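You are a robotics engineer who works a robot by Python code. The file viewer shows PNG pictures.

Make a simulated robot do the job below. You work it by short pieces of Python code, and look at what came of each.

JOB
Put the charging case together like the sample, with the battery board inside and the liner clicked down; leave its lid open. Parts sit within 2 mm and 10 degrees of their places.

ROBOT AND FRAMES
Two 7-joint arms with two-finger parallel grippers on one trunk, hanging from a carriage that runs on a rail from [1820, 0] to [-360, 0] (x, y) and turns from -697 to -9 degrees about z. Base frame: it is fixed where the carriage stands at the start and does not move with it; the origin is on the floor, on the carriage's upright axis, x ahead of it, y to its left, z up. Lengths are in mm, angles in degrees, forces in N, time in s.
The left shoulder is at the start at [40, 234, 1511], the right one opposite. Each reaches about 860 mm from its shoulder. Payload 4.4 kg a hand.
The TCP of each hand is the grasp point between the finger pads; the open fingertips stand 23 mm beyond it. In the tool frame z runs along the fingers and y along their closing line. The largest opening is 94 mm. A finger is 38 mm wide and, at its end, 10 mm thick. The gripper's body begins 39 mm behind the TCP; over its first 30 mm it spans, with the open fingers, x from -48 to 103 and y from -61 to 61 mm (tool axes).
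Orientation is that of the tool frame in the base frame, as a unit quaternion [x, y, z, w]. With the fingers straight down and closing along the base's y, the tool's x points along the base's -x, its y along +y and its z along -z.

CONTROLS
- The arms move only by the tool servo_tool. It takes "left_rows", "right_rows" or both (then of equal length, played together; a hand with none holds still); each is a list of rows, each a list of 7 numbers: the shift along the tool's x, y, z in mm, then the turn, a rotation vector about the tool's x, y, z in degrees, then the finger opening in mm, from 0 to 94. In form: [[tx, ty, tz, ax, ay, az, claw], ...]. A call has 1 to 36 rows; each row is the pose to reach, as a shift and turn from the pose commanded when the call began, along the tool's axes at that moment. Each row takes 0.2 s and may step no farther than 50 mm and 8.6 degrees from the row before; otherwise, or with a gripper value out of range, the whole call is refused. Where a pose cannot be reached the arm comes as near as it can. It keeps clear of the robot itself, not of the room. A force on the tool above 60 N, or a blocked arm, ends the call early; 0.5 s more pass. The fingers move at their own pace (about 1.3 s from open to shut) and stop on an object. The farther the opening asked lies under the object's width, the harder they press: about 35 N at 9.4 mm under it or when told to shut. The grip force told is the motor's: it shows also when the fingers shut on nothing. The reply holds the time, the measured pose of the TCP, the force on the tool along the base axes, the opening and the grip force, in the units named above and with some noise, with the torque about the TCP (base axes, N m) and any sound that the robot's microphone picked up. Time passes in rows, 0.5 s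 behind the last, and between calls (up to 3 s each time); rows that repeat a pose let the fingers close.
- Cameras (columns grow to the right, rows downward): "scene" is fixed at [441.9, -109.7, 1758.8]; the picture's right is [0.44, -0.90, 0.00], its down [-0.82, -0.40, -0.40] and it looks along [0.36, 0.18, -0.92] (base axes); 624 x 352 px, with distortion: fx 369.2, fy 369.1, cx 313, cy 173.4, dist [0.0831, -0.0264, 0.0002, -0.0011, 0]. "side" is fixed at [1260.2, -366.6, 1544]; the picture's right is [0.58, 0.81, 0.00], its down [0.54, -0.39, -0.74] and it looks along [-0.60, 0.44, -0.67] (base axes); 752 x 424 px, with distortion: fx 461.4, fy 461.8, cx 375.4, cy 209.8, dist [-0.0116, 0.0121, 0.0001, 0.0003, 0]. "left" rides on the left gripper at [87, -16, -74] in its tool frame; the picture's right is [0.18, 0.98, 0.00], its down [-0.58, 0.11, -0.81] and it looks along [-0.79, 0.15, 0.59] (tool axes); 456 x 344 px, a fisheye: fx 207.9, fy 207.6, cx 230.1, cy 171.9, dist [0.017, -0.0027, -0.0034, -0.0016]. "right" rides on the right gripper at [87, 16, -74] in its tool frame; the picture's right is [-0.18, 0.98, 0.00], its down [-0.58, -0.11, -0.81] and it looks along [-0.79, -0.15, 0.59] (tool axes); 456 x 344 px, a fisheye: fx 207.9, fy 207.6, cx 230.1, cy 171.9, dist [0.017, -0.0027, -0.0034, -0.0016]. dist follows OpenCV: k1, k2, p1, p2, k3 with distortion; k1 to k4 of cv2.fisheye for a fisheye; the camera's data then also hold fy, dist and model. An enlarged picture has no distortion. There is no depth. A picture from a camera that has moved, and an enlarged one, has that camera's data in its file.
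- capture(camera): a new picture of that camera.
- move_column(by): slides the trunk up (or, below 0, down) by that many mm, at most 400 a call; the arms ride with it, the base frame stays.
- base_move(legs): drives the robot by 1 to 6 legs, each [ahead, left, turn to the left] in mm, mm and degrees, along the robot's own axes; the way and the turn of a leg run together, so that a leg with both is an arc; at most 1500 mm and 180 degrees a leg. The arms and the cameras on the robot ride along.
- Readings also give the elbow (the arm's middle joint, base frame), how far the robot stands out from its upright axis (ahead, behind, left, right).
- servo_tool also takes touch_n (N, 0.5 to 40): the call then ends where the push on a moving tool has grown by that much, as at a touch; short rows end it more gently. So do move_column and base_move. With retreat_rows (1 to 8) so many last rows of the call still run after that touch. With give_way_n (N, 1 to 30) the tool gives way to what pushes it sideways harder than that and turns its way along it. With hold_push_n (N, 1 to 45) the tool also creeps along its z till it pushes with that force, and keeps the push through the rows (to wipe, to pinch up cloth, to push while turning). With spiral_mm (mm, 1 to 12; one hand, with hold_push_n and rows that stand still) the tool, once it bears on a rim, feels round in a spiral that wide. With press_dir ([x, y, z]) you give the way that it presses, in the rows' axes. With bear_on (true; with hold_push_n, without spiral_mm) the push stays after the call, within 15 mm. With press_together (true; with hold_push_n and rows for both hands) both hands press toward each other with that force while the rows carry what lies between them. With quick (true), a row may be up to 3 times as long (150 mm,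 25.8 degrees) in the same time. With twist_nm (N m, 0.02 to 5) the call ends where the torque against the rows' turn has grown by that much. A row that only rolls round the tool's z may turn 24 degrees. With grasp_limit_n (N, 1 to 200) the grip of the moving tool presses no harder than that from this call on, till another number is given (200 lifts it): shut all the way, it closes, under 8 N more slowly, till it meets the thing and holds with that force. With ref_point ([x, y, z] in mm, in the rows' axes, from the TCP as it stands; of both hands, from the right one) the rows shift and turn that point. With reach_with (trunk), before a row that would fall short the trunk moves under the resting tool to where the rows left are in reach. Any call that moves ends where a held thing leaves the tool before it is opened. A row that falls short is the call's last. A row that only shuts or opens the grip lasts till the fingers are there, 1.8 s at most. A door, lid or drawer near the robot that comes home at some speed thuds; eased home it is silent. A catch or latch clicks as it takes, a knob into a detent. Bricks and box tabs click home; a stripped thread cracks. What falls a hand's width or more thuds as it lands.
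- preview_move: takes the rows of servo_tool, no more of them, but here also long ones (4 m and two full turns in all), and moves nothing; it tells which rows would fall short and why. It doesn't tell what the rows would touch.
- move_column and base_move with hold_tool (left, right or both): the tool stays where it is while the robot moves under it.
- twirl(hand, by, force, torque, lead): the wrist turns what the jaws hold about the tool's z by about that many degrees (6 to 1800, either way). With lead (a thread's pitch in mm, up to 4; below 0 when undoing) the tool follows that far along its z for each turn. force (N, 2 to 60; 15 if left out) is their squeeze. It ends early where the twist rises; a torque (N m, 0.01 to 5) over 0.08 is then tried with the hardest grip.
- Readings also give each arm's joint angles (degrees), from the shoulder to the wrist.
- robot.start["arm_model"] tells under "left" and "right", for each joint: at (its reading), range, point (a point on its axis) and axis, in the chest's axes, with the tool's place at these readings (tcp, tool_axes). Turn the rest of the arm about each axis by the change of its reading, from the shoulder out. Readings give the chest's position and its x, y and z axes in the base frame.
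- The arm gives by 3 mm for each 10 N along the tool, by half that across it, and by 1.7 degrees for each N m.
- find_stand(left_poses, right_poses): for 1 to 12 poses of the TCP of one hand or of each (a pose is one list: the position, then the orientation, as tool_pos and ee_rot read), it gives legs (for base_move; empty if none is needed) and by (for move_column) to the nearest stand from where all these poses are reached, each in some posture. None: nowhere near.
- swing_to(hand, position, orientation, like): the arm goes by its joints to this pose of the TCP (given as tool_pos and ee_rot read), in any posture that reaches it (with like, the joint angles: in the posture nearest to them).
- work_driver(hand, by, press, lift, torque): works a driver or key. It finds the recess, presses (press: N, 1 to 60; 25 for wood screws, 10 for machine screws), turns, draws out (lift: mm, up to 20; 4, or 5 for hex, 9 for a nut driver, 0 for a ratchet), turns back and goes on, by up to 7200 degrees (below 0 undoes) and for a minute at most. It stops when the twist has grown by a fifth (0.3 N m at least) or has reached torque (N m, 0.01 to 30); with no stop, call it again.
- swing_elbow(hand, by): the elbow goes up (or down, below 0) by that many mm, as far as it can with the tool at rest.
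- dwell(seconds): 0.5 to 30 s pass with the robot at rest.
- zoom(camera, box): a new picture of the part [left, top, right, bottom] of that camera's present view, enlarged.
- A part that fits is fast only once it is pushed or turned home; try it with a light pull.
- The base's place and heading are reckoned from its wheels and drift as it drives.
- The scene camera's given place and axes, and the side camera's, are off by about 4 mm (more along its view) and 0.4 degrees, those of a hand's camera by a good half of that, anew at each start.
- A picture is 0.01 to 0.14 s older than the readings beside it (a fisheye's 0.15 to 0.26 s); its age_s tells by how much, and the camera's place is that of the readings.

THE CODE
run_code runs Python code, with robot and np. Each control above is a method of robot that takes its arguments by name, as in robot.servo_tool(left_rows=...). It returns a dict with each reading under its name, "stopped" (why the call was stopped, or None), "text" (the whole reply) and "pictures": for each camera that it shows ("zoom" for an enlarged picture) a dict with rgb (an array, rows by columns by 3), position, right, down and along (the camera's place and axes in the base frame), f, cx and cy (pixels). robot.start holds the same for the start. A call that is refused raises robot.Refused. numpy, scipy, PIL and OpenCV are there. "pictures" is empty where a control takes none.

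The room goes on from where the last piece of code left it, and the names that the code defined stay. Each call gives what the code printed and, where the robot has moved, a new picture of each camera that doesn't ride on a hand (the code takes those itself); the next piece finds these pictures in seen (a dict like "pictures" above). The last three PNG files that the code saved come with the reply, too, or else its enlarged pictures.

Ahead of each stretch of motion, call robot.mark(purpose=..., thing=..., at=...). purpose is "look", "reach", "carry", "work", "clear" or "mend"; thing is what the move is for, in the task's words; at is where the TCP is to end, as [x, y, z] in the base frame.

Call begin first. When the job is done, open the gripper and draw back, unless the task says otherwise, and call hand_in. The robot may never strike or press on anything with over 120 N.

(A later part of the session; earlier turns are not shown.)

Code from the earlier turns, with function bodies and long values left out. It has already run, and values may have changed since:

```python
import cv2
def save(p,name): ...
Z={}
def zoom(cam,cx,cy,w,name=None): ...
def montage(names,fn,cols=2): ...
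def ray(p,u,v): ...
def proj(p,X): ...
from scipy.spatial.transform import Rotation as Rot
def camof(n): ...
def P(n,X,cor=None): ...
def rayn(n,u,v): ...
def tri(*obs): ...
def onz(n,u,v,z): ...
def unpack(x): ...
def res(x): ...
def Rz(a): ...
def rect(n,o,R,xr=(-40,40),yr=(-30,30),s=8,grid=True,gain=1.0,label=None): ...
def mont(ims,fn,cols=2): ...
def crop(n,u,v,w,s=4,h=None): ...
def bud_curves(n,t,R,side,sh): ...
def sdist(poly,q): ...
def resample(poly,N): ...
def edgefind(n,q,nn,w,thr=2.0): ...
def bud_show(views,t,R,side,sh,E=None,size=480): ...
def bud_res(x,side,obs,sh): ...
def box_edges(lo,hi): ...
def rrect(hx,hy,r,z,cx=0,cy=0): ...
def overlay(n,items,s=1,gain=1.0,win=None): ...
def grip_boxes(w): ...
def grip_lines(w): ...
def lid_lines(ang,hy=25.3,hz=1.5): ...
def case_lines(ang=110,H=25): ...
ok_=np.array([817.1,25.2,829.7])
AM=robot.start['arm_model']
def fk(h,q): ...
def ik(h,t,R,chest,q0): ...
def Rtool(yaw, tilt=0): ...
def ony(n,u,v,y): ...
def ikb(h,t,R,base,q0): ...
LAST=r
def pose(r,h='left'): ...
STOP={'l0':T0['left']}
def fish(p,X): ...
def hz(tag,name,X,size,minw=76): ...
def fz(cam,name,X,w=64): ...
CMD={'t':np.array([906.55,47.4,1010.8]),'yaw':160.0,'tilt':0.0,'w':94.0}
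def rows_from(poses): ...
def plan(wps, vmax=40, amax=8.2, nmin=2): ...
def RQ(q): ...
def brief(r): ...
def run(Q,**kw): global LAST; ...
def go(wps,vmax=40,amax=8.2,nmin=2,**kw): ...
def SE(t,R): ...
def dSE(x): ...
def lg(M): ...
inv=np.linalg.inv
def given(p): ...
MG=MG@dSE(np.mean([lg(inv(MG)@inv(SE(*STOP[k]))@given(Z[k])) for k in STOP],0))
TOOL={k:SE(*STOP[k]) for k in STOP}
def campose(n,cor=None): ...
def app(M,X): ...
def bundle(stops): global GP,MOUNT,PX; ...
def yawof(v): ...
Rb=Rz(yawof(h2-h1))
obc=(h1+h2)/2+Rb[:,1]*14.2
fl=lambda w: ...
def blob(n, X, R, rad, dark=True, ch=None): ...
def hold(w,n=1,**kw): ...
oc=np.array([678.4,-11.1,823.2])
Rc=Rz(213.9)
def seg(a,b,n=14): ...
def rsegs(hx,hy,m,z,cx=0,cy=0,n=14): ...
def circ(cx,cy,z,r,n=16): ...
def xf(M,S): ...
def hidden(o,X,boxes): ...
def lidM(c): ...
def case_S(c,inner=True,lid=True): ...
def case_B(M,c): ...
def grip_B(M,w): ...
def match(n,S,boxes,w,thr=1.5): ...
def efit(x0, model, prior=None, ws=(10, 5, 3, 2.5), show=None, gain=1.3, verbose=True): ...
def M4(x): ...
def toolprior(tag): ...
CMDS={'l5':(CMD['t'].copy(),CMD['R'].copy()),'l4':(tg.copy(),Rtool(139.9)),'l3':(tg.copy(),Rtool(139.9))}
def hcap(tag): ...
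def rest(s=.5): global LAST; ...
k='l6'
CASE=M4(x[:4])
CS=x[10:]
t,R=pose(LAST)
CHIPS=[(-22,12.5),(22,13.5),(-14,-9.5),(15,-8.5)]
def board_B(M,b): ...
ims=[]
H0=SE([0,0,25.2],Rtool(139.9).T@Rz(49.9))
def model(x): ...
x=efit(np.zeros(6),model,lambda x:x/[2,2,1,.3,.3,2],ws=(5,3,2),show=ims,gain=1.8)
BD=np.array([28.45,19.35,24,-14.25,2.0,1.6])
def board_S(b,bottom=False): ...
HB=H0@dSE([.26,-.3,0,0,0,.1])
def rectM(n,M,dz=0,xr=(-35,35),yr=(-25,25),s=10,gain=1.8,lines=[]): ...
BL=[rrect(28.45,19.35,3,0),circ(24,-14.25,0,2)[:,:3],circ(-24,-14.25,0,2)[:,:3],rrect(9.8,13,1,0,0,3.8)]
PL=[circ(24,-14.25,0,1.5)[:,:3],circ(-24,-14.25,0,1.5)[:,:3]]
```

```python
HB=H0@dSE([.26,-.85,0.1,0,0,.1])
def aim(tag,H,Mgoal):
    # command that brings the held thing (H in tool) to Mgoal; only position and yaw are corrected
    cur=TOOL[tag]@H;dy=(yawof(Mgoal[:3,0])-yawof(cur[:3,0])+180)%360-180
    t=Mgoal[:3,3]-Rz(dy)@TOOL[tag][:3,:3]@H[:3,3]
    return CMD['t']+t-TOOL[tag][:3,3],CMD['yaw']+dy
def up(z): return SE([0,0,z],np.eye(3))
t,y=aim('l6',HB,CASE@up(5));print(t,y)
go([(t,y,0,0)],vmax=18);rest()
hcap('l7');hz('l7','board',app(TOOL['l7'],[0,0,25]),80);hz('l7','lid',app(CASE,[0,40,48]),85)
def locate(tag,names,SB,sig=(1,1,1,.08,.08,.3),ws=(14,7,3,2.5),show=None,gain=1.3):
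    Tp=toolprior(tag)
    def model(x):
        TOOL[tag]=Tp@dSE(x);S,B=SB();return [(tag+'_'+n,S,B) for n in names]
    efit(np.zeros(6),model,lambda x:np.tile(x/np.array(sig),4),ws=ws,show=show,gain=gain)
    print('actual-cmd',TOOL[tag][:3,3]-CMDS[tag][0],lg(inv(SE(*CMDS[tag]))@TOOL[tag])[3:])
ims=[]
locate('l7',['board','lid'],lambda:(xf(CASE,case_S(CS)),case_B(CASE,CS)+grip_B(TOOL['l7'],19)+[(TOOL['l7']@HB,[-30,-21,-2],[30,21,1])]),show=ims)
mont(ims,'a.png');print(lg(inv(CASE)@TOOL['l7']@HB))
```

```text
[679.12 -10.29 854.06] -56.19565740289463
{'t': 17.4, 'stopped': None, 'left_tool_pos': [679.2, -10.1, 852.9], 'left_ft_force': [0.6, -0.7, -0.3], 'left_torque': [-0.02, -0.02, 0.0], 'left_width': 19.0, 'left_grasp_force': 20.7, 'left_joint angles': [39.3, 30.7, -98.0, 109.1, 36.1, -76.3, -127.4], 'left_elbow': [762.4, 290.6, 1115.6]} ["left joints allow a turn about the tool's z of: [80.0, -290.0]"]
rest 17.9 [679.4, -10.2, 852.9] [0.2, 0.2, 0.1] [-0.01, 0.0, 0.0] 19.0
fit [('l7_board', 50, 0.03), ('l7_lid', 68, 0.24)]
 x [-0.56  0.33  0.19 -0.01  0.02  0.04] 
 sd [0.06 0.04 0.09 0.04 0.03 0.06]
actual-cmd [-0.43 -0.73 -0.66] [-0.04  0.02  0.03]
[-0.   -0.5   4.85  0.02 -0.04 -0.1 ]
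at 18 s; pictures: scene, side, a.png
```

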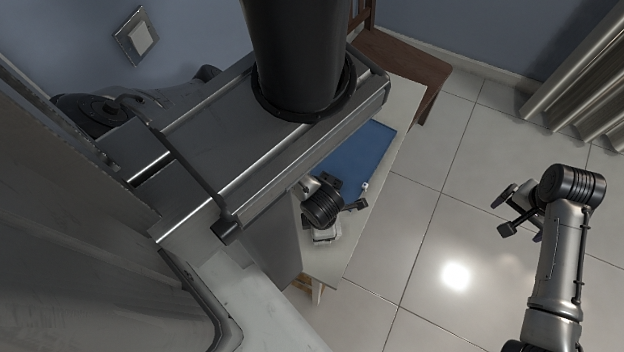

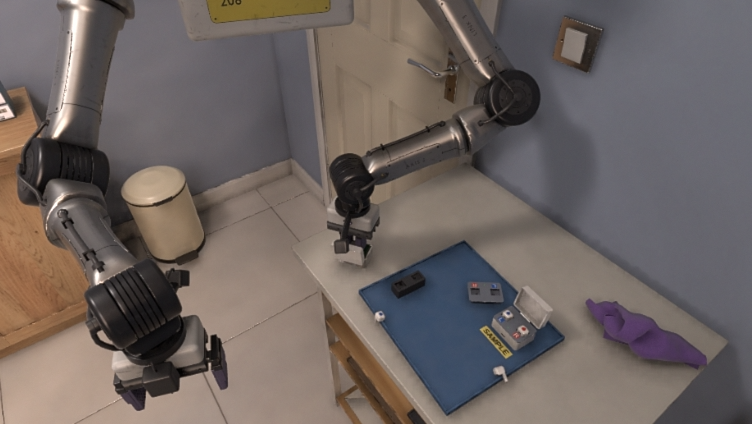

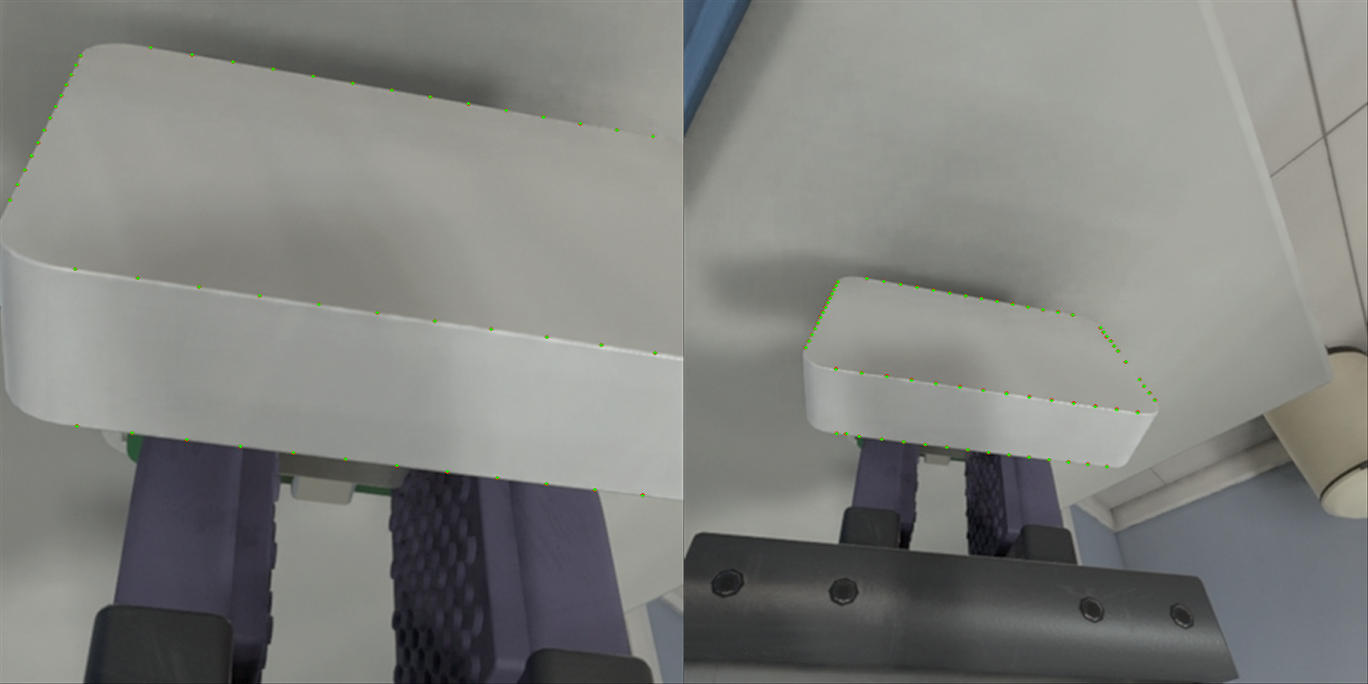

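```python
t1,y=aim('l7',HB,CASE@SE([0,0,1.5],np.eye(3)));t2,_=aim('l7',HB,CASE@SE([0,.05,-19.2],np.eye(3)))
r=go([(t1,y,0,0),(t2,y,0,0)],vmax=3.2,touch_n=4);rest()
print(t2)
if r['stopped']: CMD['t']=np.array(LAST['left_tool_pos'])+[0,0,.7]
hcap('l8');hz('l8','board',app(TOOL['l8'],[0,0,25]),80);hz('l8','lid',app(CASE,[0,40,40]),85)
ims=[]
locate('l8',['board','lid'],lambda:(xf(CASE,case_S(CS)),case_B(CASE,CS)+grip_B(TOOL['l8'],19)),show=ims)
print(lg(inv(CASE)@TOOL['l8']@HB))
fz('side','sd_c8',CASE[:3,3],70);fz('scene','sc_c8',CASE[:3,3],60)
def model(x):
    M=M4(x);return [(n,xf(M,case_S(CS)),case_B(M,CS)+grip_B(TOOL['l8'],19)) for n in ['sd_c8','sc_c8']]
efit(np.r_[CASE[:3,3],213.98],model,ws=(5,3,2),show=ims)
mont(ims,'a.png')
```

```text
{'t': 20.2, 'stopped': None, 'left_tool_pos': [679.8, -11.4, 828.9], 'left_ft_force': [0.3, -0.2, 0.4], 'left_torque': [0.02, -0.02, 0.02], 'left_width': 19.0, 'left_grasp_force': 20.1, 'left_joint angles': [38.0, 29.5, -98.7, 104.7, 35.1, -73.3, -128.5], 'left_elbow': [757.0, 284.4, 1110.0]} ["left joints allow a turn about the tool's z of: [80.0, -280.0]"]
rest 20.7 [679.7, -11.4, 828.9] [-0.1, -0.3, 0.3] [0.04, -0.01, -0.03] 19.0
[679.42 -10.74 830.01]
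fit [('l8_board', 26, 0.22), ('l8_lid', 66, 0.26)]
 x [-0.61  0.48  0.03  0.01  0.01  0.07] 
 sd [0.06 0.05 0.08 0.04 0.04 0.08]
actual-cmd [-0.24 -0.77 -0.54] [0.01 0.04 0.13]
[ -0.15   0.2  -19.08   0.04   0.01  -0.1 ]
fit [('sd_c8', 97, 0.24), ('sc_c8', 26, 0.56)]
 x [678.11 -10.89 823.42 214.  ] 
 sd [0.06 0.03 0.07 0.05]
at 21 s; pictures: scene, side, a.png
```

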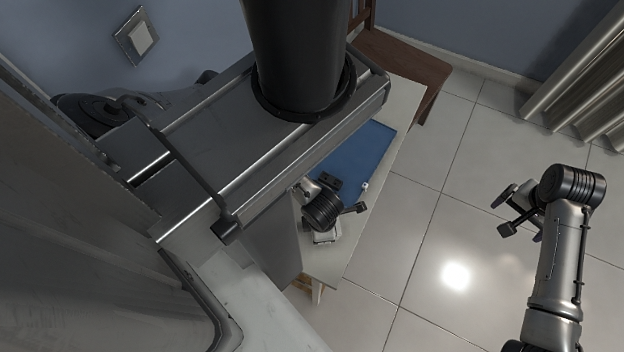

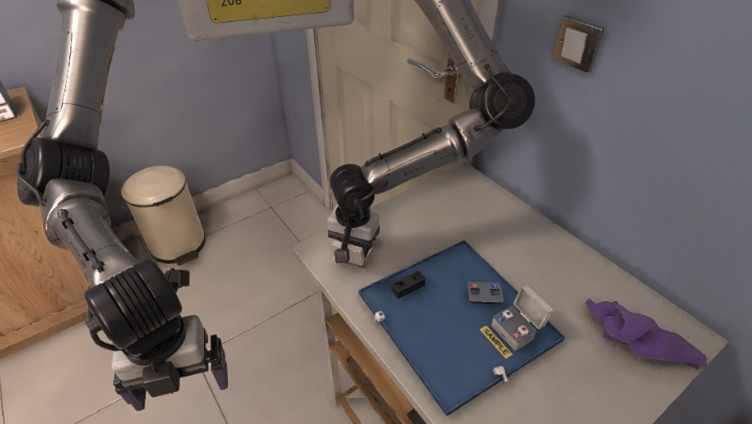

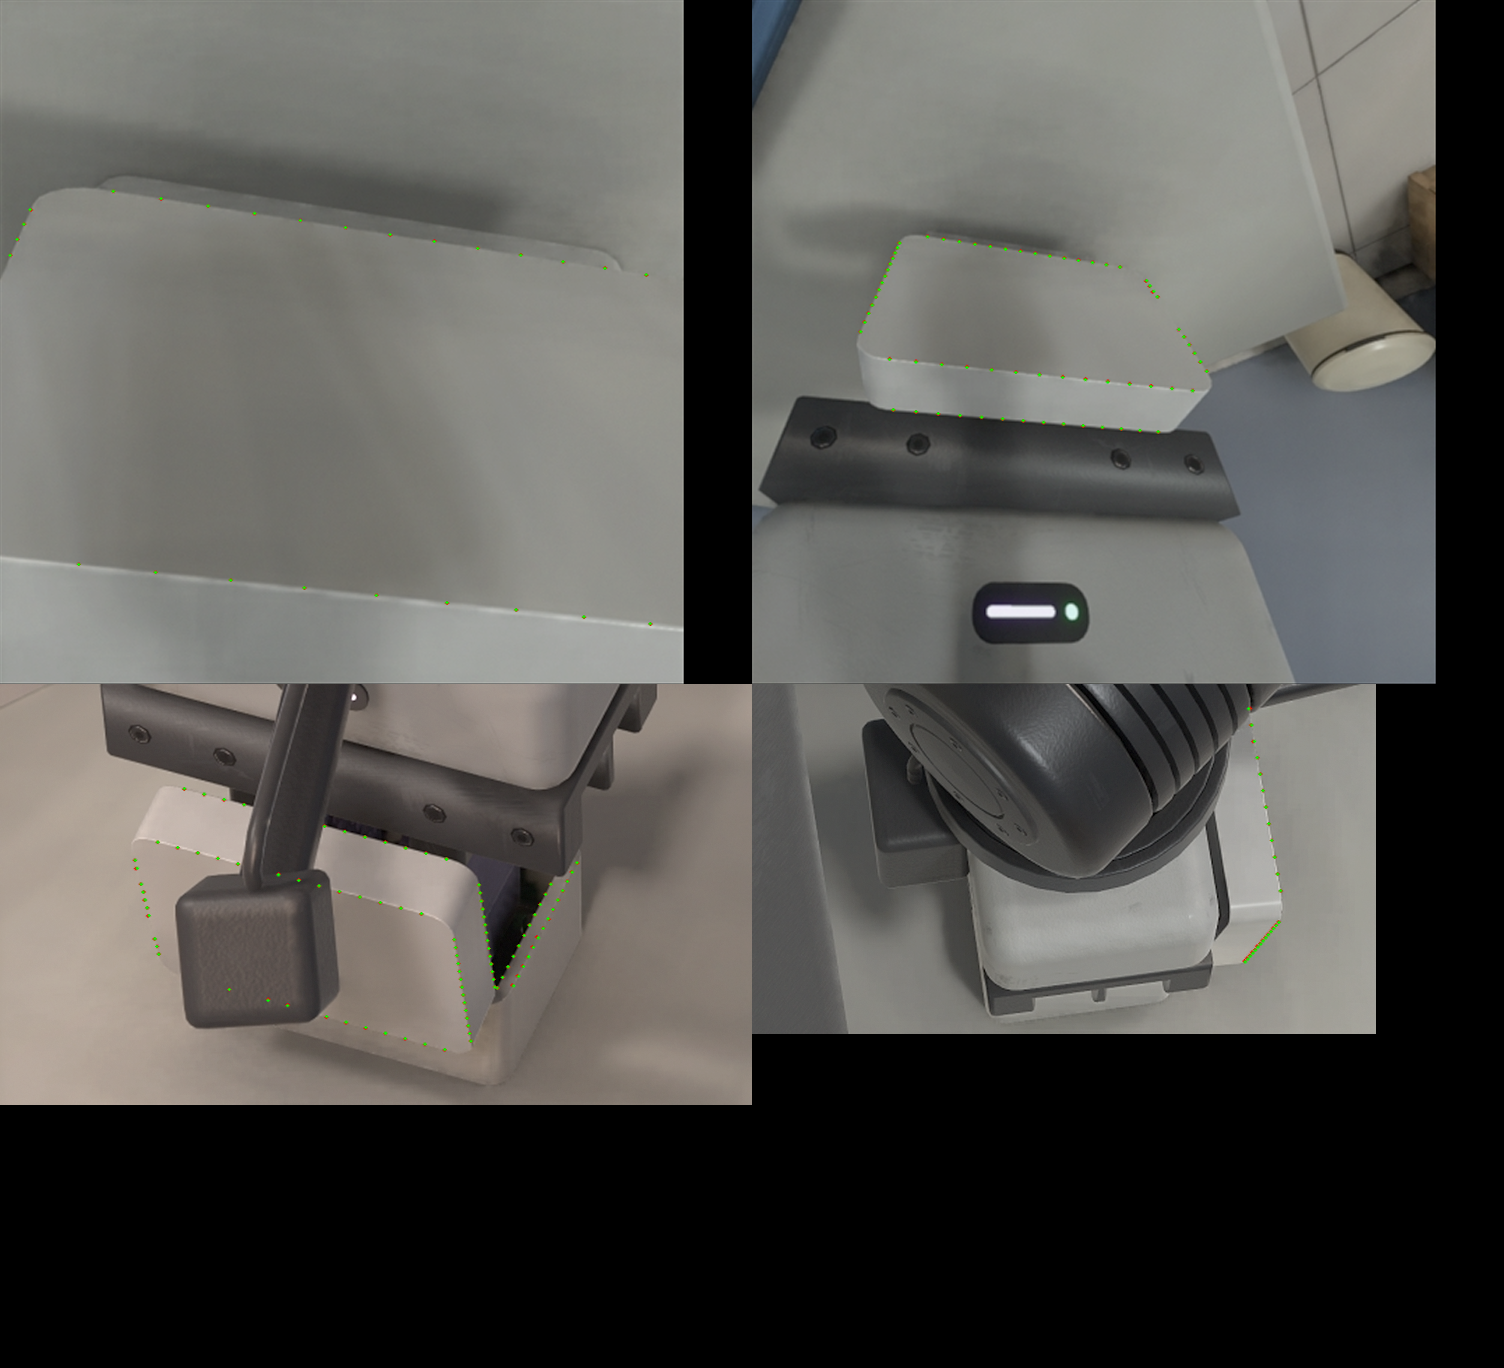

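```python
t0=CMD['t'].copy()
r=go([(t0+[0,0,-2.2],CMD['yaw'],0,0)],vmax=1.2,touch_n=4)
print(r['text'])
```

```text
{'t': 22.1, 'stopped': "stopped in row 4 (left hand): the force on the tool changed by as much as was asked; the commanded pose now lies on the row's line, as far along as the tool got", 'left_tool_pos': [679.1, -11.1, 830.0], 'left_ft_force': [0.0, 0.0, -0.1], 'left_torque': [-0.04, 0.02, 0.01], 'left_width': 19.0, 'left_grasp_force': 20.3, 'left_joint angles': [38.0, 29.6, -98.7, 104.8, 35.1, -73.3, -128.4], 'left_elbow': [753.9, 284.9, 1112.7]} ["left joints allow a turn about the tool's z of: [80.0, -290.0]", "stopped in row 4 (left hand): the force on the tool changed by as much as was asked; the commanded pose now lies on the row's line, as far along as the tool got"]
t: 22.1
left_tool_pos: [679.1, -11.1, 830.0]
left_ee_rot: [0.882, -0.471, 0.001, 0.001]
left_ft_force: [0.0, 0.0, -0.1]
left_torque: [-0.04, 0.02, 0.01]
left_width: 19.0
left_grasp_force: 20.3
left_joint angles: [38.0, 29.6, -98.7, 104.8, 35.1, -73.3, -128.4]
left_elbow: [753.9, 284.9, 1112.7]
right_tool_pos: [860.5, -404.7, 981.2]
right_ee_rot: [0.173, 0.985, -0.001, 0.001]
right_ft_force: [0.1, 0.0, -0.1]
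right_torque: [-0.02, -0.02, 0.04]
right_width: 93.8
right_grasp_force: 0.1
right_joint angles: [39.5, 21.6, -38.2, 75.7, 38.5, -97.9, 28.1]
right_elbow: [537.2, -432.5, 1121.8]
left joints allow a turn about the tool's z of: [80.0, -290.0]
trunk travel left (down, up): [-518.0, 252.0]
robot x, y, heading: [391.0, -0.6, -20.0]
stands out: [634.0, 94.0, 460.0, 437.0]
chest position: [389.2, 1.4, 1381.3]
chest axes: [[0.9395, -0.3425, 0.0001], [0.3425, 0.9395, 0.0], [0.0, 0.0001, 1.0]]
stopped in row 4 (left hand): the force on the tool changed by as much as was asked; the commanded pose now lies on the row's line, as far along as the tool got
at 22 s; pictures: scene, side
```

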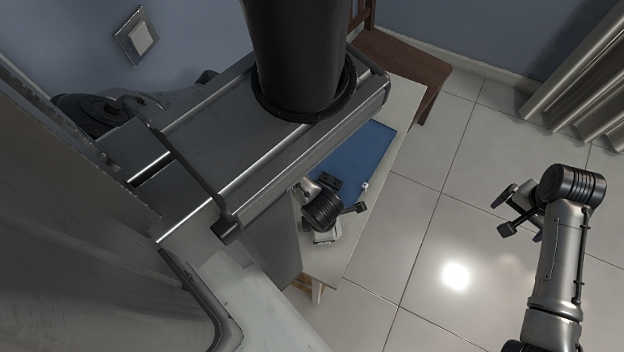

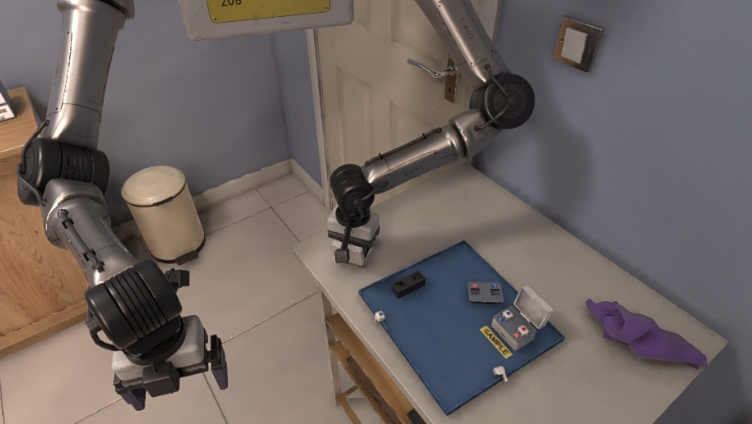

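```python
CMD['t']=t0+[0,0,-.2]
robot.mark(purpose='clear',thing='battery board',at=[679,-11,905])
hold(22.6)
ol=PX['led']+Rz(231.6)[:,1]*17;ol[2]=818.7;print(ol)
robot.mark(purpose='reach',thing='liner',at=[float(ol[0]),float(ol[1]),838])
t0=CMD['t'].copy()
go([(t0+[0,0,30],CMD['yaw'],0,22.6),(t0+[0,2,72],CMD['yaw'],0,22.6),([730,25,918],-5,0,50),([900,124,905],135,0,76),([ol[0],ol[1]+.5,872],141.6,0,76)],vmax=22,amax=8.5)
rest()
hcap('l9');hz('l9','liner',ol,85)
fz('scene','sc_c9',CASE[:3,3],54);fz('side','sd_c9',CASE[:3,3],70)
mont([overlay('sc_c9',[],gain=2),overlay('sd_c9',[],gain=1.5),overlay('l9_liner',[],s=1.5,gain=1.6),rectM('sc_c9',CASE,-19,lines=BL,gain=2.2)],'a.png')
```

```text
{'t': 22.7, 'stopped': None, 'left_tool_pos': [679.0, -10.9, 830.0], 'left_ft_force': [-0.1, 0.7, -0.1], 'left_torque': [-0.01, 0.01, 0.02], 'left_width': 23.1, 'left_grasp_force': 0.1, 'left_joint angles': [38.0, 29.6, -98.7, 104.8, 35.0, -73.3, -128.4], 'left_elbow': [753.9, 284.9, 1112.7]} ["left joints allow a turn about the tool's z of: [80.0, -290.0]"]
[920.39 136.08 818.7 ]
{'t': 29.3, 'stopped': None, 'left_tool_pos': [920.8, 136.8, 871.7], 'left_ft_force': [-0.4, -0.3, 0.2], 'left_torque': [-0.02, 0.0, 0.0], 'left_width': 74.5, 'left_grasp_force': 0.0, 'left_joint angles': [19.7, 38.6, -40.5, 89.0, 42.3, -82.0, 11.5], 'left_elbow': [700.3, 369.5, 1102.0]} ["left joints allow a turn about the tool's z of: [200.0, -210.0]", 'the left forearm leant on something, up to 15 N']
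rest 29.8 [920.7, 136.9, 871.8] [-0.3, 0.6, 0.2] [0.0, -0.03, -0.03] 74.5
at 30 s; pictures: scene, side, a.png
```

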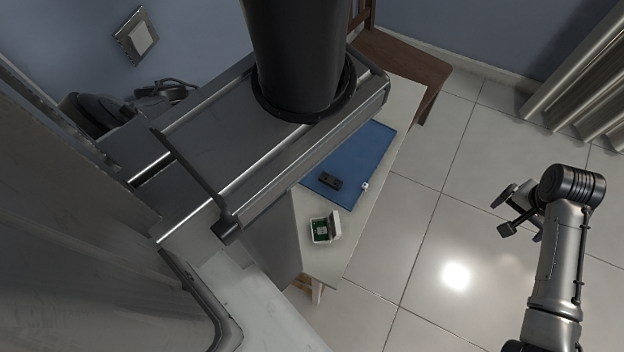

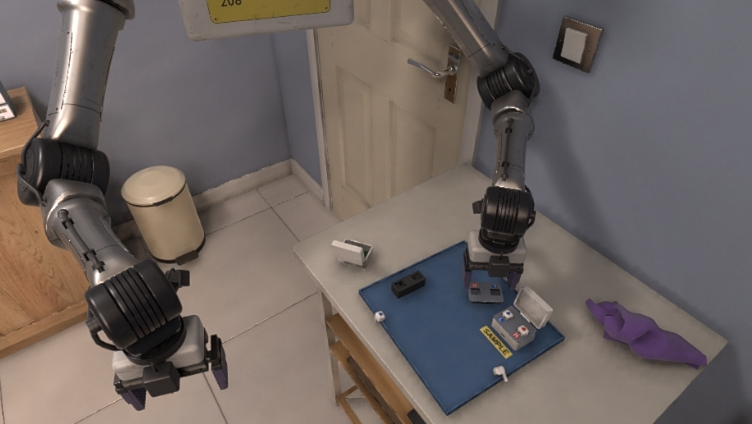

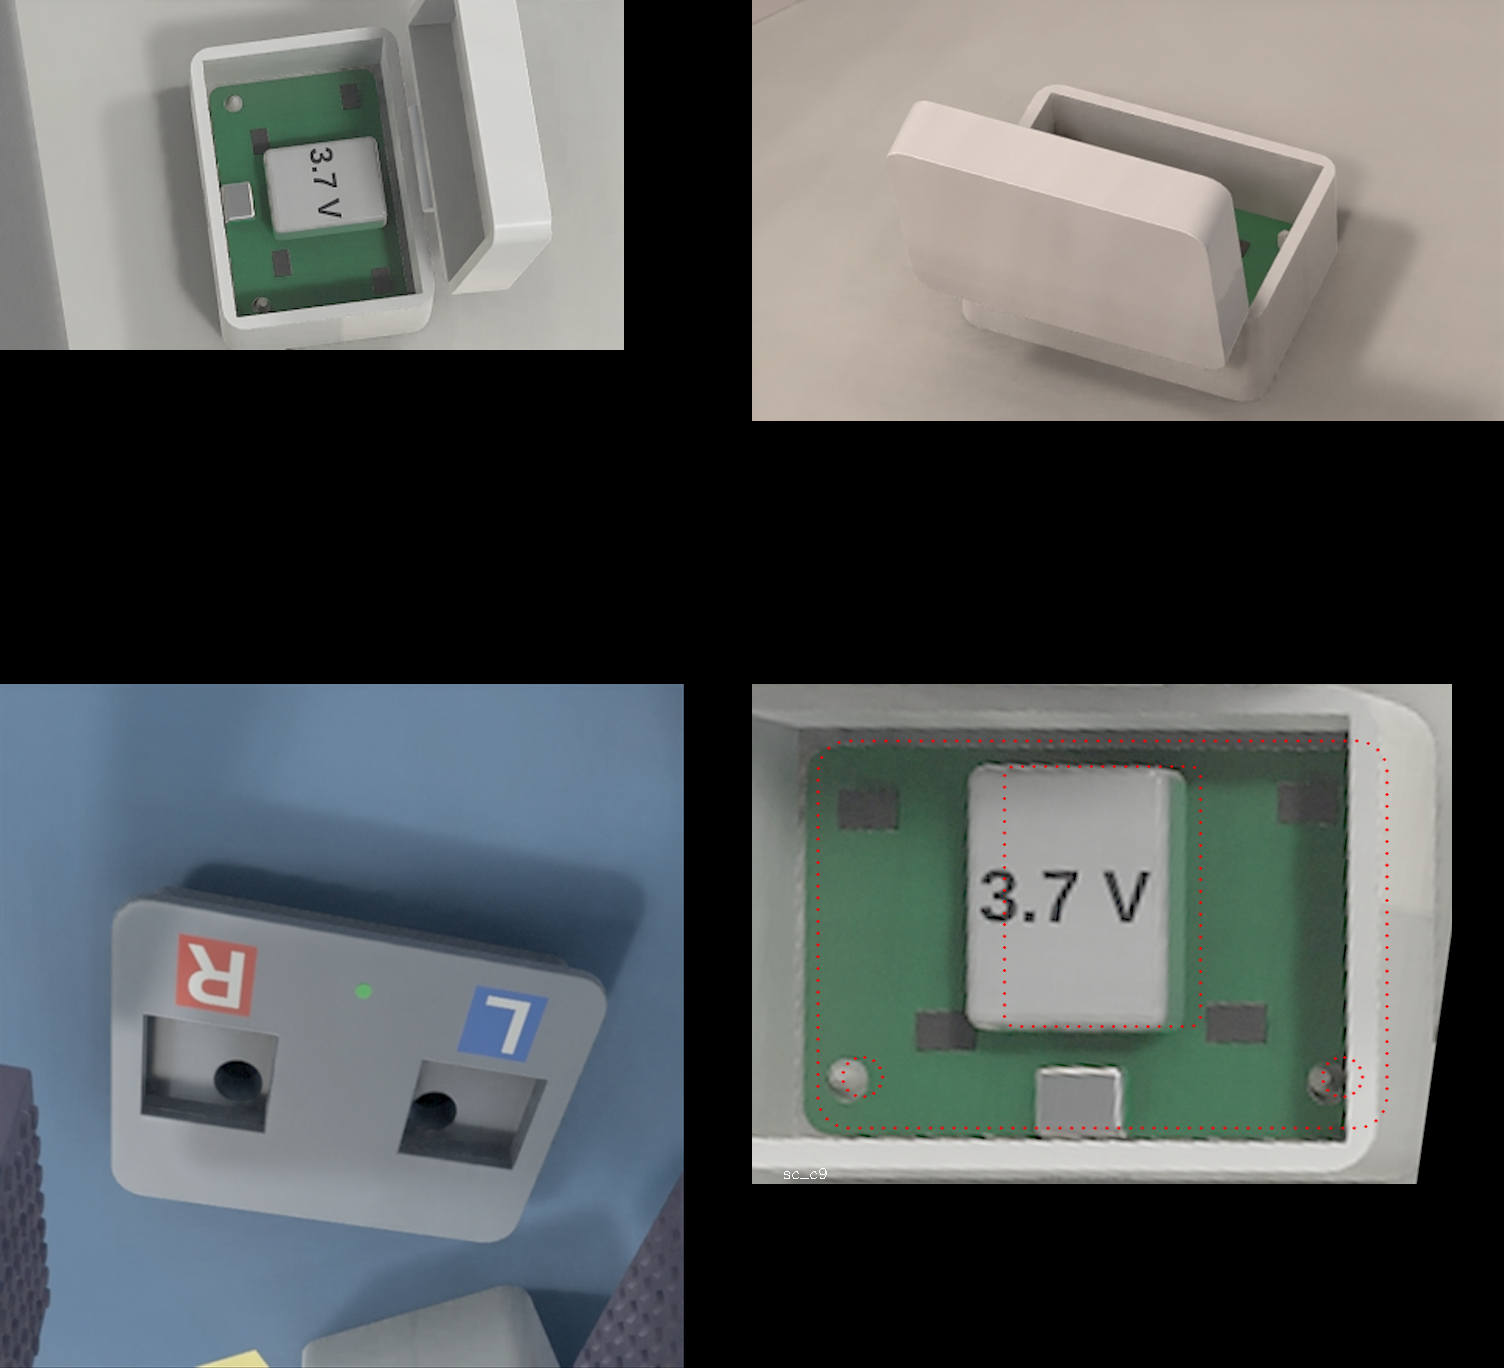

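```python
robot.mark(purpose='mend',thing='elbow away from the wall',at=[float(v) for v in CMD['t']])
LAST=robot.swing_elbow(hand='left',by=-62);brief(LAST)
zoom('side',578,45,110,'sd_sw2');zoom('scene',137,38,130,'sc_sw2')
montage(['sd_sw','sc_sw','sd_sw2','sc_sw2'],'a.png')
```

```text
{'t': 30.9, 'stopped': None, 'left_tool_pos': [917.8, 137.1, 870.7], 'left_ft_force': [0.1, -0.4, -0.6], 'left_torque': [0.04, -0.05, 0.01], 'left_width': 74.5, 'left_grasp_force': 0.1, 'left_joint angles': [10.2, 23.0, -15.0, 88.9, 25.0, -93.1, -5.3], 'left_elbow': [639.1, 305.5, 1046.9]} []
at 31 s; pictures: scene, side, a.png
```

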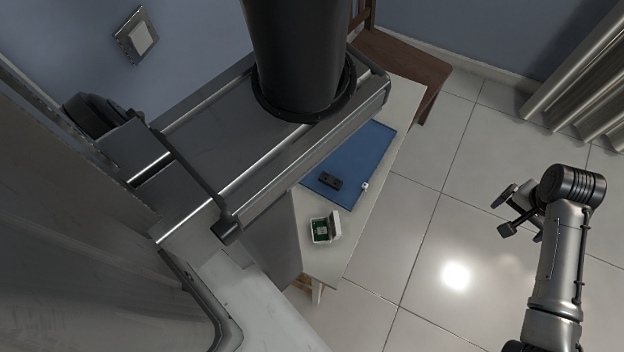

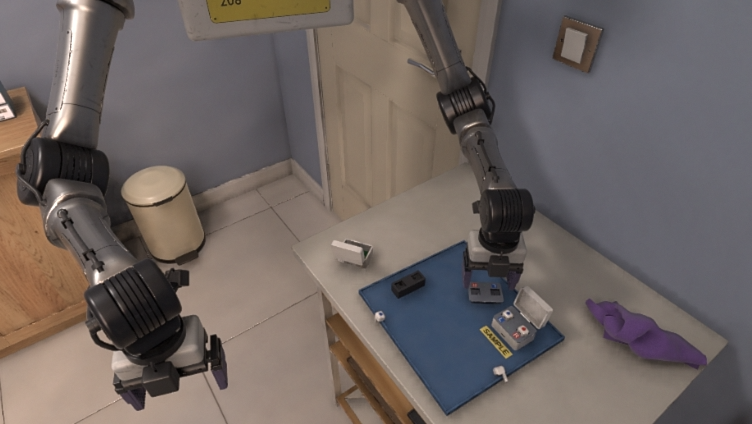

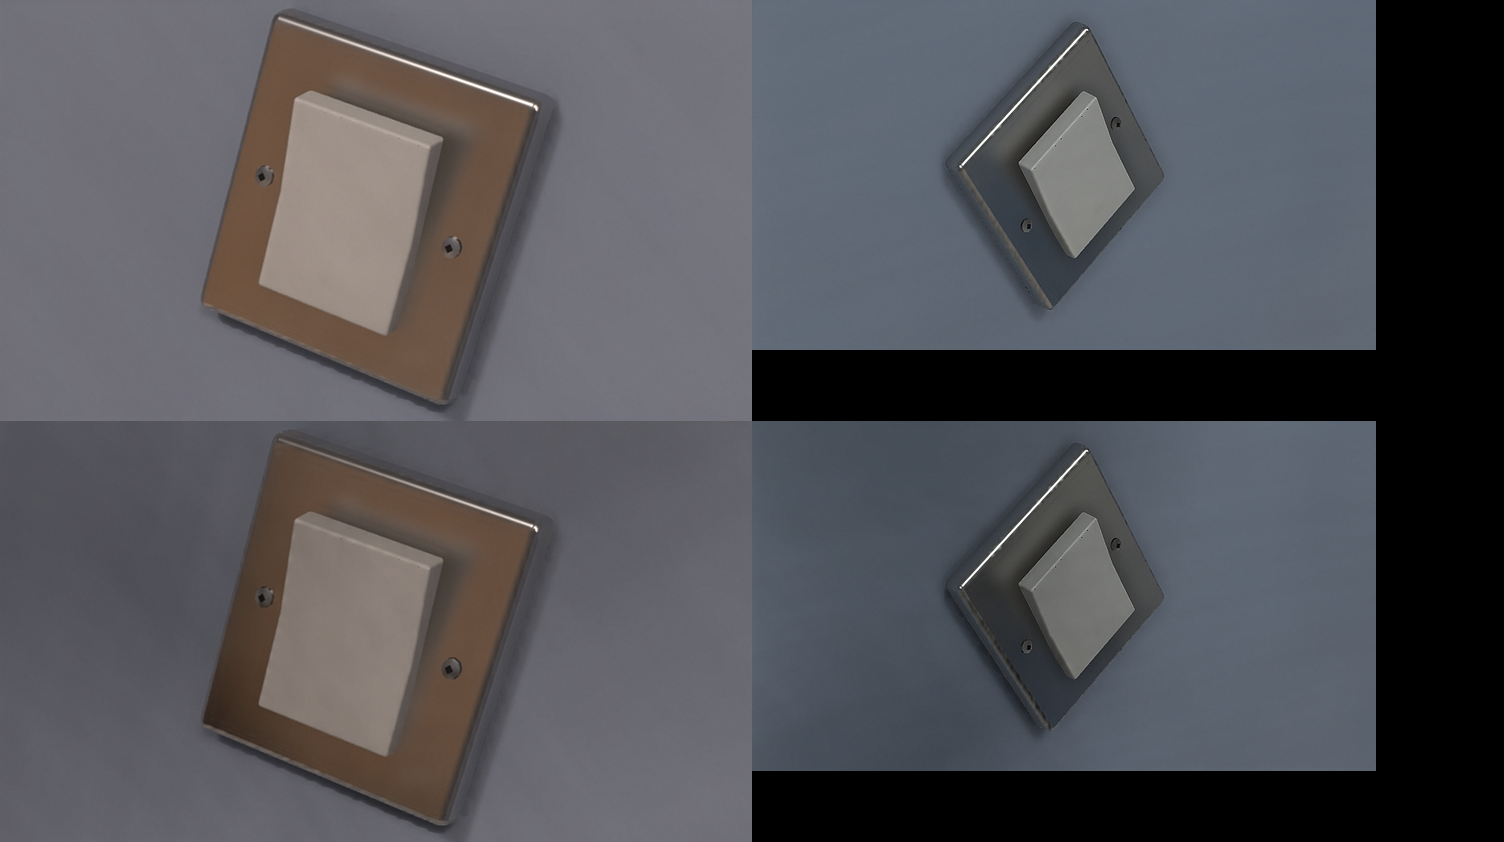

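```python
rest()
hcap('l10');hz('l10','liner',ol,80)
ims=[]
def model(x):
    M=M4(x);c=CS.copy();S=np.r_[rsegs(c[0],c[1],1.5,0),rsegs(c[2],c[3],6,0),case_S(c,inner=False)];return [(n,xf(M,S),case_B(M,CS)) for n in ['sd_c9','sc_c9']]
x=efit(np.r_[CASE[:3,3],213.98],model,ws=(9,5,3,2));CASE=M4(x)
# liner: hx,hy,pocket x,pocket hx,pocket hy,label y
LN=np.array([32.9,23.8,19.6,9.2,8.2,-15.5])
def liner_S(l):
    return np.concatenate([rsegs(l[0],l[1],7,0)]+[rsegs(l[3],l[4],1.5,0,s*l[2],0,n=7) for s in(-1,1)]+[rsegs(4.9,4.9,1,0,s*l[2],l[5],n=6) for s in(-1,1)])
def model(x):
    TOOL['l10']=toolprior('l10')@dSE(x[4:10]);M=M4(x[:4]);S=xf(M,liner_S(x[10:]));return [(n,S,[]) for n in ['l10_liner','sc_liner','sd_liner']]
x=efit(np.r_[ol,231.6,np.zeros(6),LN],model,lambda x:np.r_[np.tile(x[4:10]/[2,2,2,.08,.08,.3],4),(x[10:]-LN)/.5],ws=(9,5,3,2),show=ims,gain=1.7)
LINER=M4(x[:4]);LN=x[10:];print(TOOL['l10'][:3,3]-CMD['t'],yawof(TOOL['l10'][:,0]),lg(inv(LINER)@TOOL['l10'])[:3])
mont(ims+[rectM('sc_c9',CASE,-19,lines=BL,gain=2.2)],'a.png')
Bb=Rz(-20.03);Cb=np.array([389.2,0.5,1381.3])
def sim(q,poses,W=np.ones(7)):
    q=np.array(q,float);out=[]
    for t,R in poses:
        t=Bb.T@(t-Cb);R=Bb.T@R
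        for it in range(3):
            a,B,pp=fk('left',q);J=[]
            for i in range(7):
                d=np.zeros(7);d[i]=.01;a2,B2,_=fk('left',q+d);J.append(np.r_[a2-a,300*Rot.from_matrix(B2@B.T).as_rotvec()]/.01)
            q+=W*(np.linalg.pinv(np.array(J).T*W)@np.r_[t-a,300*Rot.from_matrix(R@B.T).as_rotvec()])
        out.append(np.r_[q,Bb@fk('left',q)[2][3]+Cb])
    return np.array(out)
def planfrom(st,wps,**kw):
    sv=dict(CMD);CMD.update(t=np.array(st[0],float),yaw=st[1],tilt=st[2],roll=0);Q=plan(wps,**kw);CMD.update(sv);return [(q[:3],RQ(q)) for q in Q]
o=sim([24.4,19.7,-40.8,74.2,30.6,-82.6,10.1],planfrom(([920,12,834],139.9,0),[([920,12,856],139.9,0,0),([870,9,902],100,0,0),([700,-10,922],-35,0,0),([678.4,-11.1,920],-56.1,0,0)],vmax=22));print(o[-1],o[:,8].max())
o=sim([38.0,29.6,-98.7,104.8,35.0,-73.3,-128.4],planfrom(([679,-11,830],-56,0),[([679,-11,902],-56,0,0),([730,25,918],-5,0,50),([900,124,905],135,0,76),([920,136,872],141.6,0,76)],vmax=22));print(o[-1],o[:,8].max())
```

```text
rest 31.4 [919.1, 136.1, 872.2] [-0.4, 0.3, 0.6] [0.01, 0.0, 0.04] 74.5
fit [('sd_c9', 142, 0.48), ('sc_c9', 178, 0.49)]
 x [678.73 -10.34 823.55 213.48] 
 sd [0.02 0.02 0.03 0.03]
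fit [('l10_liner', 160, 0.03), ('sc_liner', 159, 0.27), ('sd_liner', 160, 0.29)]
 x [920.35 135.98 818.52 231.29   0.36  -0.07   0.08  -0.    -0.02   0.13  33.03  24.02  19.52   9.24   8.27 -15.61] 
 sd [0.02 0.02 0.03 0.04 0.08 0.05 0.1  0.04 0.04 0.06 0.02 0.02 0.02 0.02 0.02 0.03]
[-0.52  0.12  0.06] 141.33200406589637 [-0.26 -0.83 53.54]
[  42.49   32.72  -94.93  119.65   39.88  -84.91 -124.92  776.17  296.42 1134.67] 321.87346900057105
[  19.66   38.4   -40.38   88.99   42.04  -82.2    11.71  699.15  367.66 1101.07] 384.8889350336029
at 31 s; pictures: scene, side, a.png
```

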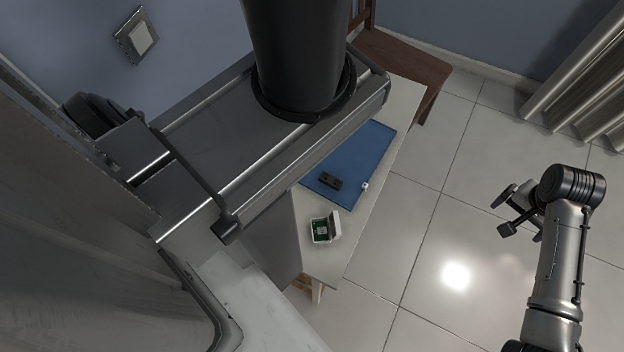

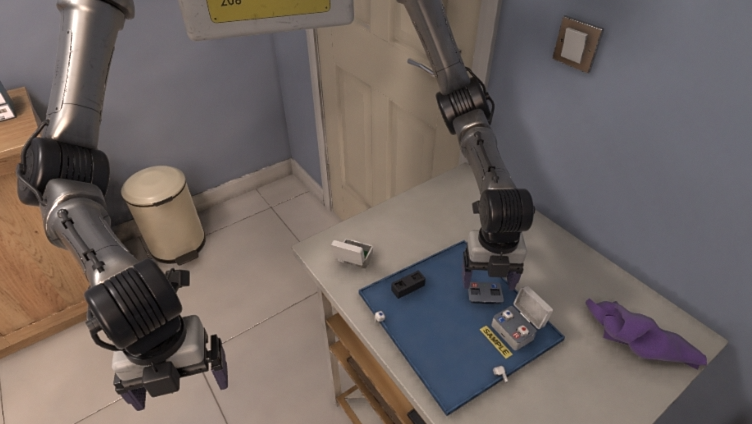

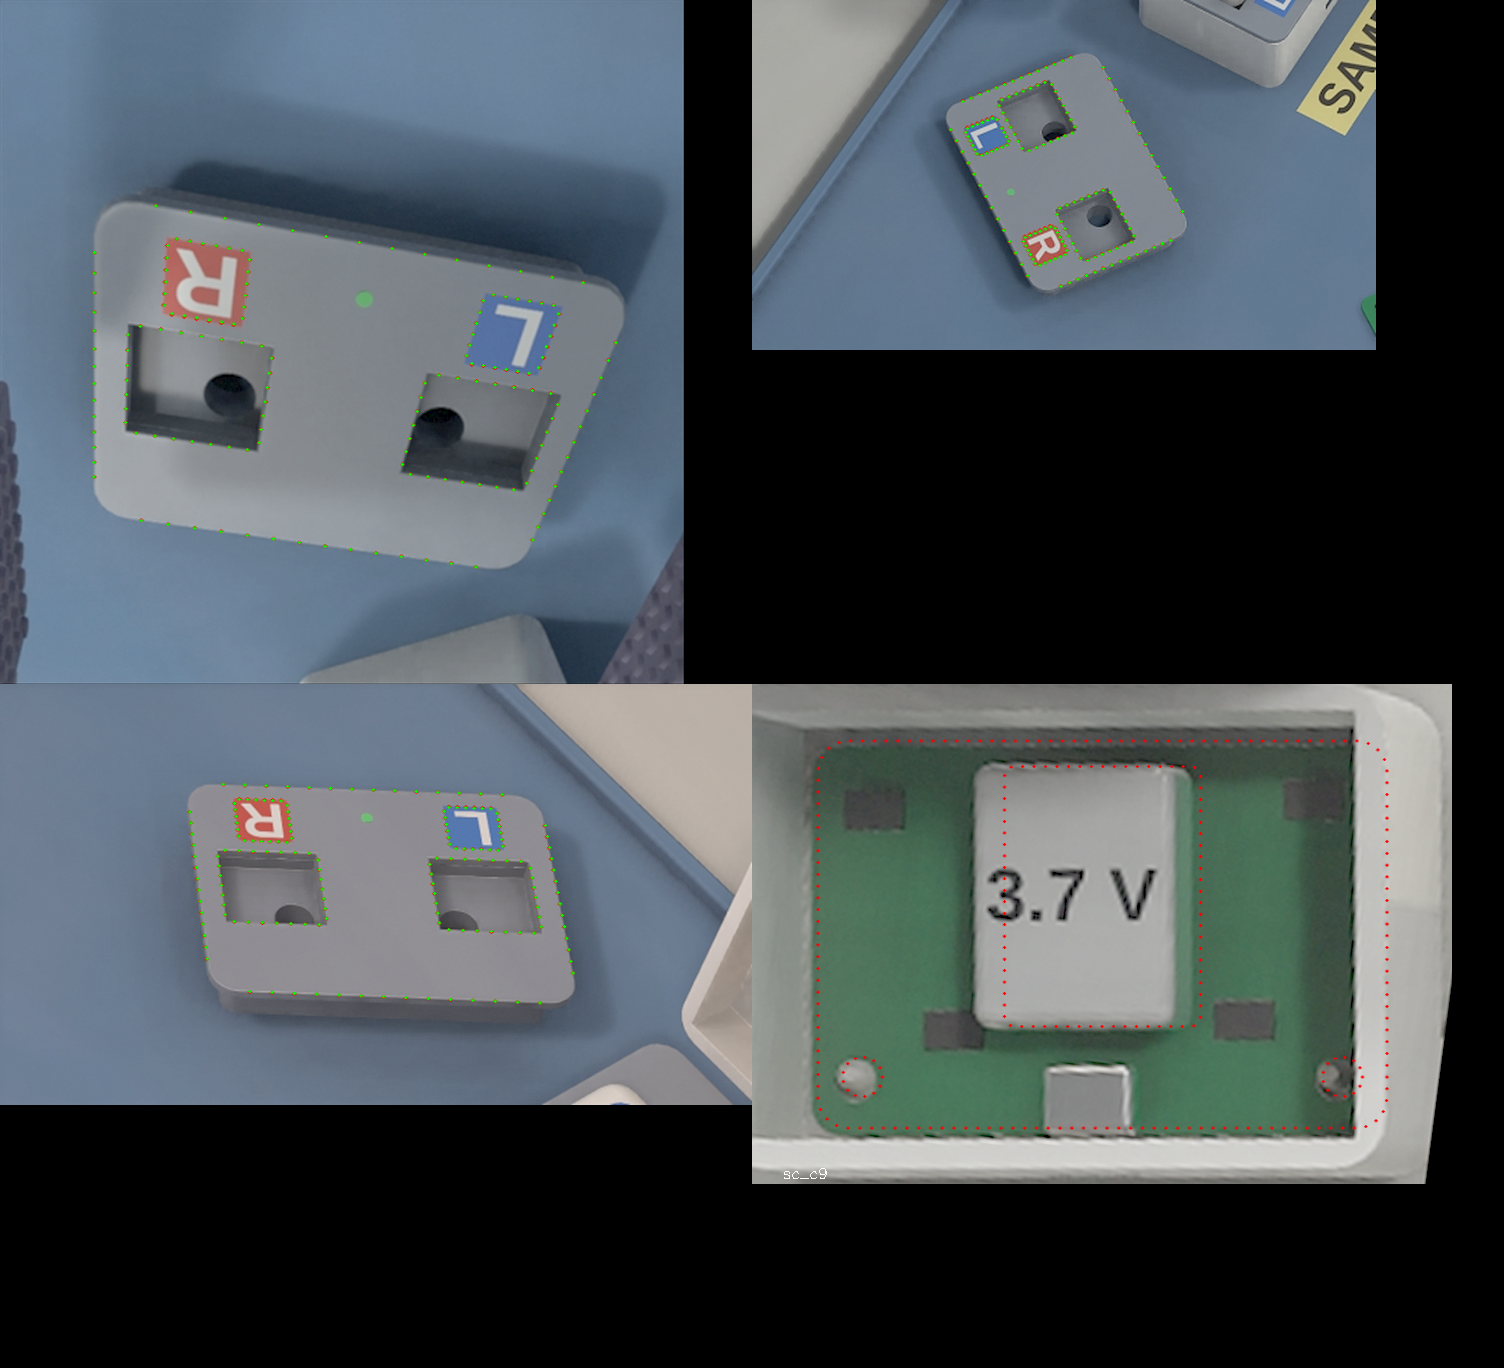

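```python
def go(wps,vmax=40,amax=8.2,nmin=2,**kw):
    Q=plan(wps,vmax,amax,nmin);o=sim(LAST['left_joint angles'],[(q[:3],RQ(q)) for q in Q])
    rg=np.array(AM['left']['range']);mg=np.minimum(o[:,:7]-rg[:,0],rg[:,1]-o[:,:7]).min()
    print('rows',len(Q),'elbow y max',round(o[:,8].max()),'x min',round(o[:,7].min()),'joint margin',round(mg,1))
    assert o[:,8].max()<340 and mg>1.5,'elbow/joint'
    return run(Q,**kw)
HL0=SE([0,0,18.5],Rtool(141.3).T@Rz(231.3))
t,y=aim('l10',HL0,LINER)
robot.mark(purpose='reach',thing='liner',at=[float(v) for v in t])
go([(t,y,0,76)],vmax=13)
hold(0,1,grasp_limit_n=18)
hcap('l11');hz('l11','liner',ol,85)
ims=[]
def held(tag,name,H,Sfun,w,sig=(2,2,2,1,1,2),show=None,ws=(9,5,3,2),gain=1.7):
    def model(x): return [(tag+'_'+name,xf(TOOL[tag]@H@dSE(x),Sfun()),grip_B(TOOL[tag],w))]
    return H@dSE(efit(np.zeros(6),model,lambda x:x/np.array(sig),ws=ws,show=show,gain=gain))
HL=held('l11','liner',HL0,lambda:liner_S(LN),65,show=ims)
mont(ims+[rectM('sd_c9',CASE,-19,lines=BL+[rrect(3,2,.01,0,-14,-9.5)],gain=2.2)],'a.png')
o=sim(LAST['left_joint angles'],planfrom((CMD['t'],CMD['yaw'],0),[(CMD['t']+[0,0,18],141.3,0,0),([860,110,895],138,0,0),([680,8,905],124,0,0),([677,-8,895],123.5,0,0)],vmax=22));print(o[::2])
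```

```text
rows 5 elbow y max 305 x min 640 joint margin 22.6
{'t': 32.7, 'stopped': None, 'left_tool_pos': [919.4, 136.7, 837.3], 'left_ft_force': [0.1, 0.4, 0.4], 'left_torque': [0.02, 0.03, -0.03], 'left_width': 74.5, 'left_grasp_force': 0.1, 'left_joint angles': [10.5, 21.9, -16.3, 82.7, 23.8, -87.4, -6.5], 'left_elbow': [639.3, 298.5, 1041.1]} ["left joints allow a turn about the tool's z of: [190.0, -160.0]"]
{'t': 33.7, 'stopped': None, 'left_tool_pos': [919.4, 136.6, 837.4], 'left_ft_force': [1.2, 0.7, 1.4], 'left_torque': [-0.02, -0.02, 0.01], 'left_width': 65.2, 'left_grasp_force': 16.1, 'left_joint angles': [10.5, 21.8, -16.3, 82.7, 23.8, -87.4, -6.5], 'left_elbow': [639.3, 298.5, 1041.1]} ["left joints allow a turn about the tool's z of: [190.0, -160.0]"]
fit [('l11_liner', 127, 0.14)]
 x [-0.14 -0.01 -0.19 -0.29  0.14 -0.07] 
 sd [0.03 0.11 0.11 0.11 0.16 0.13]
[[  10.48   22.11  -16.05   84.18   23.95  -88.82   -5.99  640.21  299.99 1042.36]
 [   8.79   23.04  -15.84   92.1    24.51  -94.28   -4.21  632.48  308.93 1041.99]
 [   5.36   22.81  -16.95  100.3    23.6   -98.12   -1.63  612.52  314.16 1036.84]
 [   1.99   22.08  -19.18  106.35   21.83 -100.      0.18  591.22  316.04 1031.61]
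 [  -1.25   21.37  -22.02  111.5    19.63 -101.26    1.53  570.06  317.68 1027.7 ]
 [  -4.09   20.49  -25.54  115.73   16.9  -102.24    2.68  550.24  317.33 1024.62]
 [  -6.24   19.16  -29.8   118.77   13.6  -103.12    3.7   532.85  312.82 1021.59]
 [  -7.01   16.84  -34.77  119.88    9.88 -104.12    4.61  520.6   299.33 1017.22]
 [  -5.86   14.01  -38.03  117.33    7.49 -103.87    5.06  519.41  279.09 1012.64]]
at 34 s; pictures: scene, side, a.png
```

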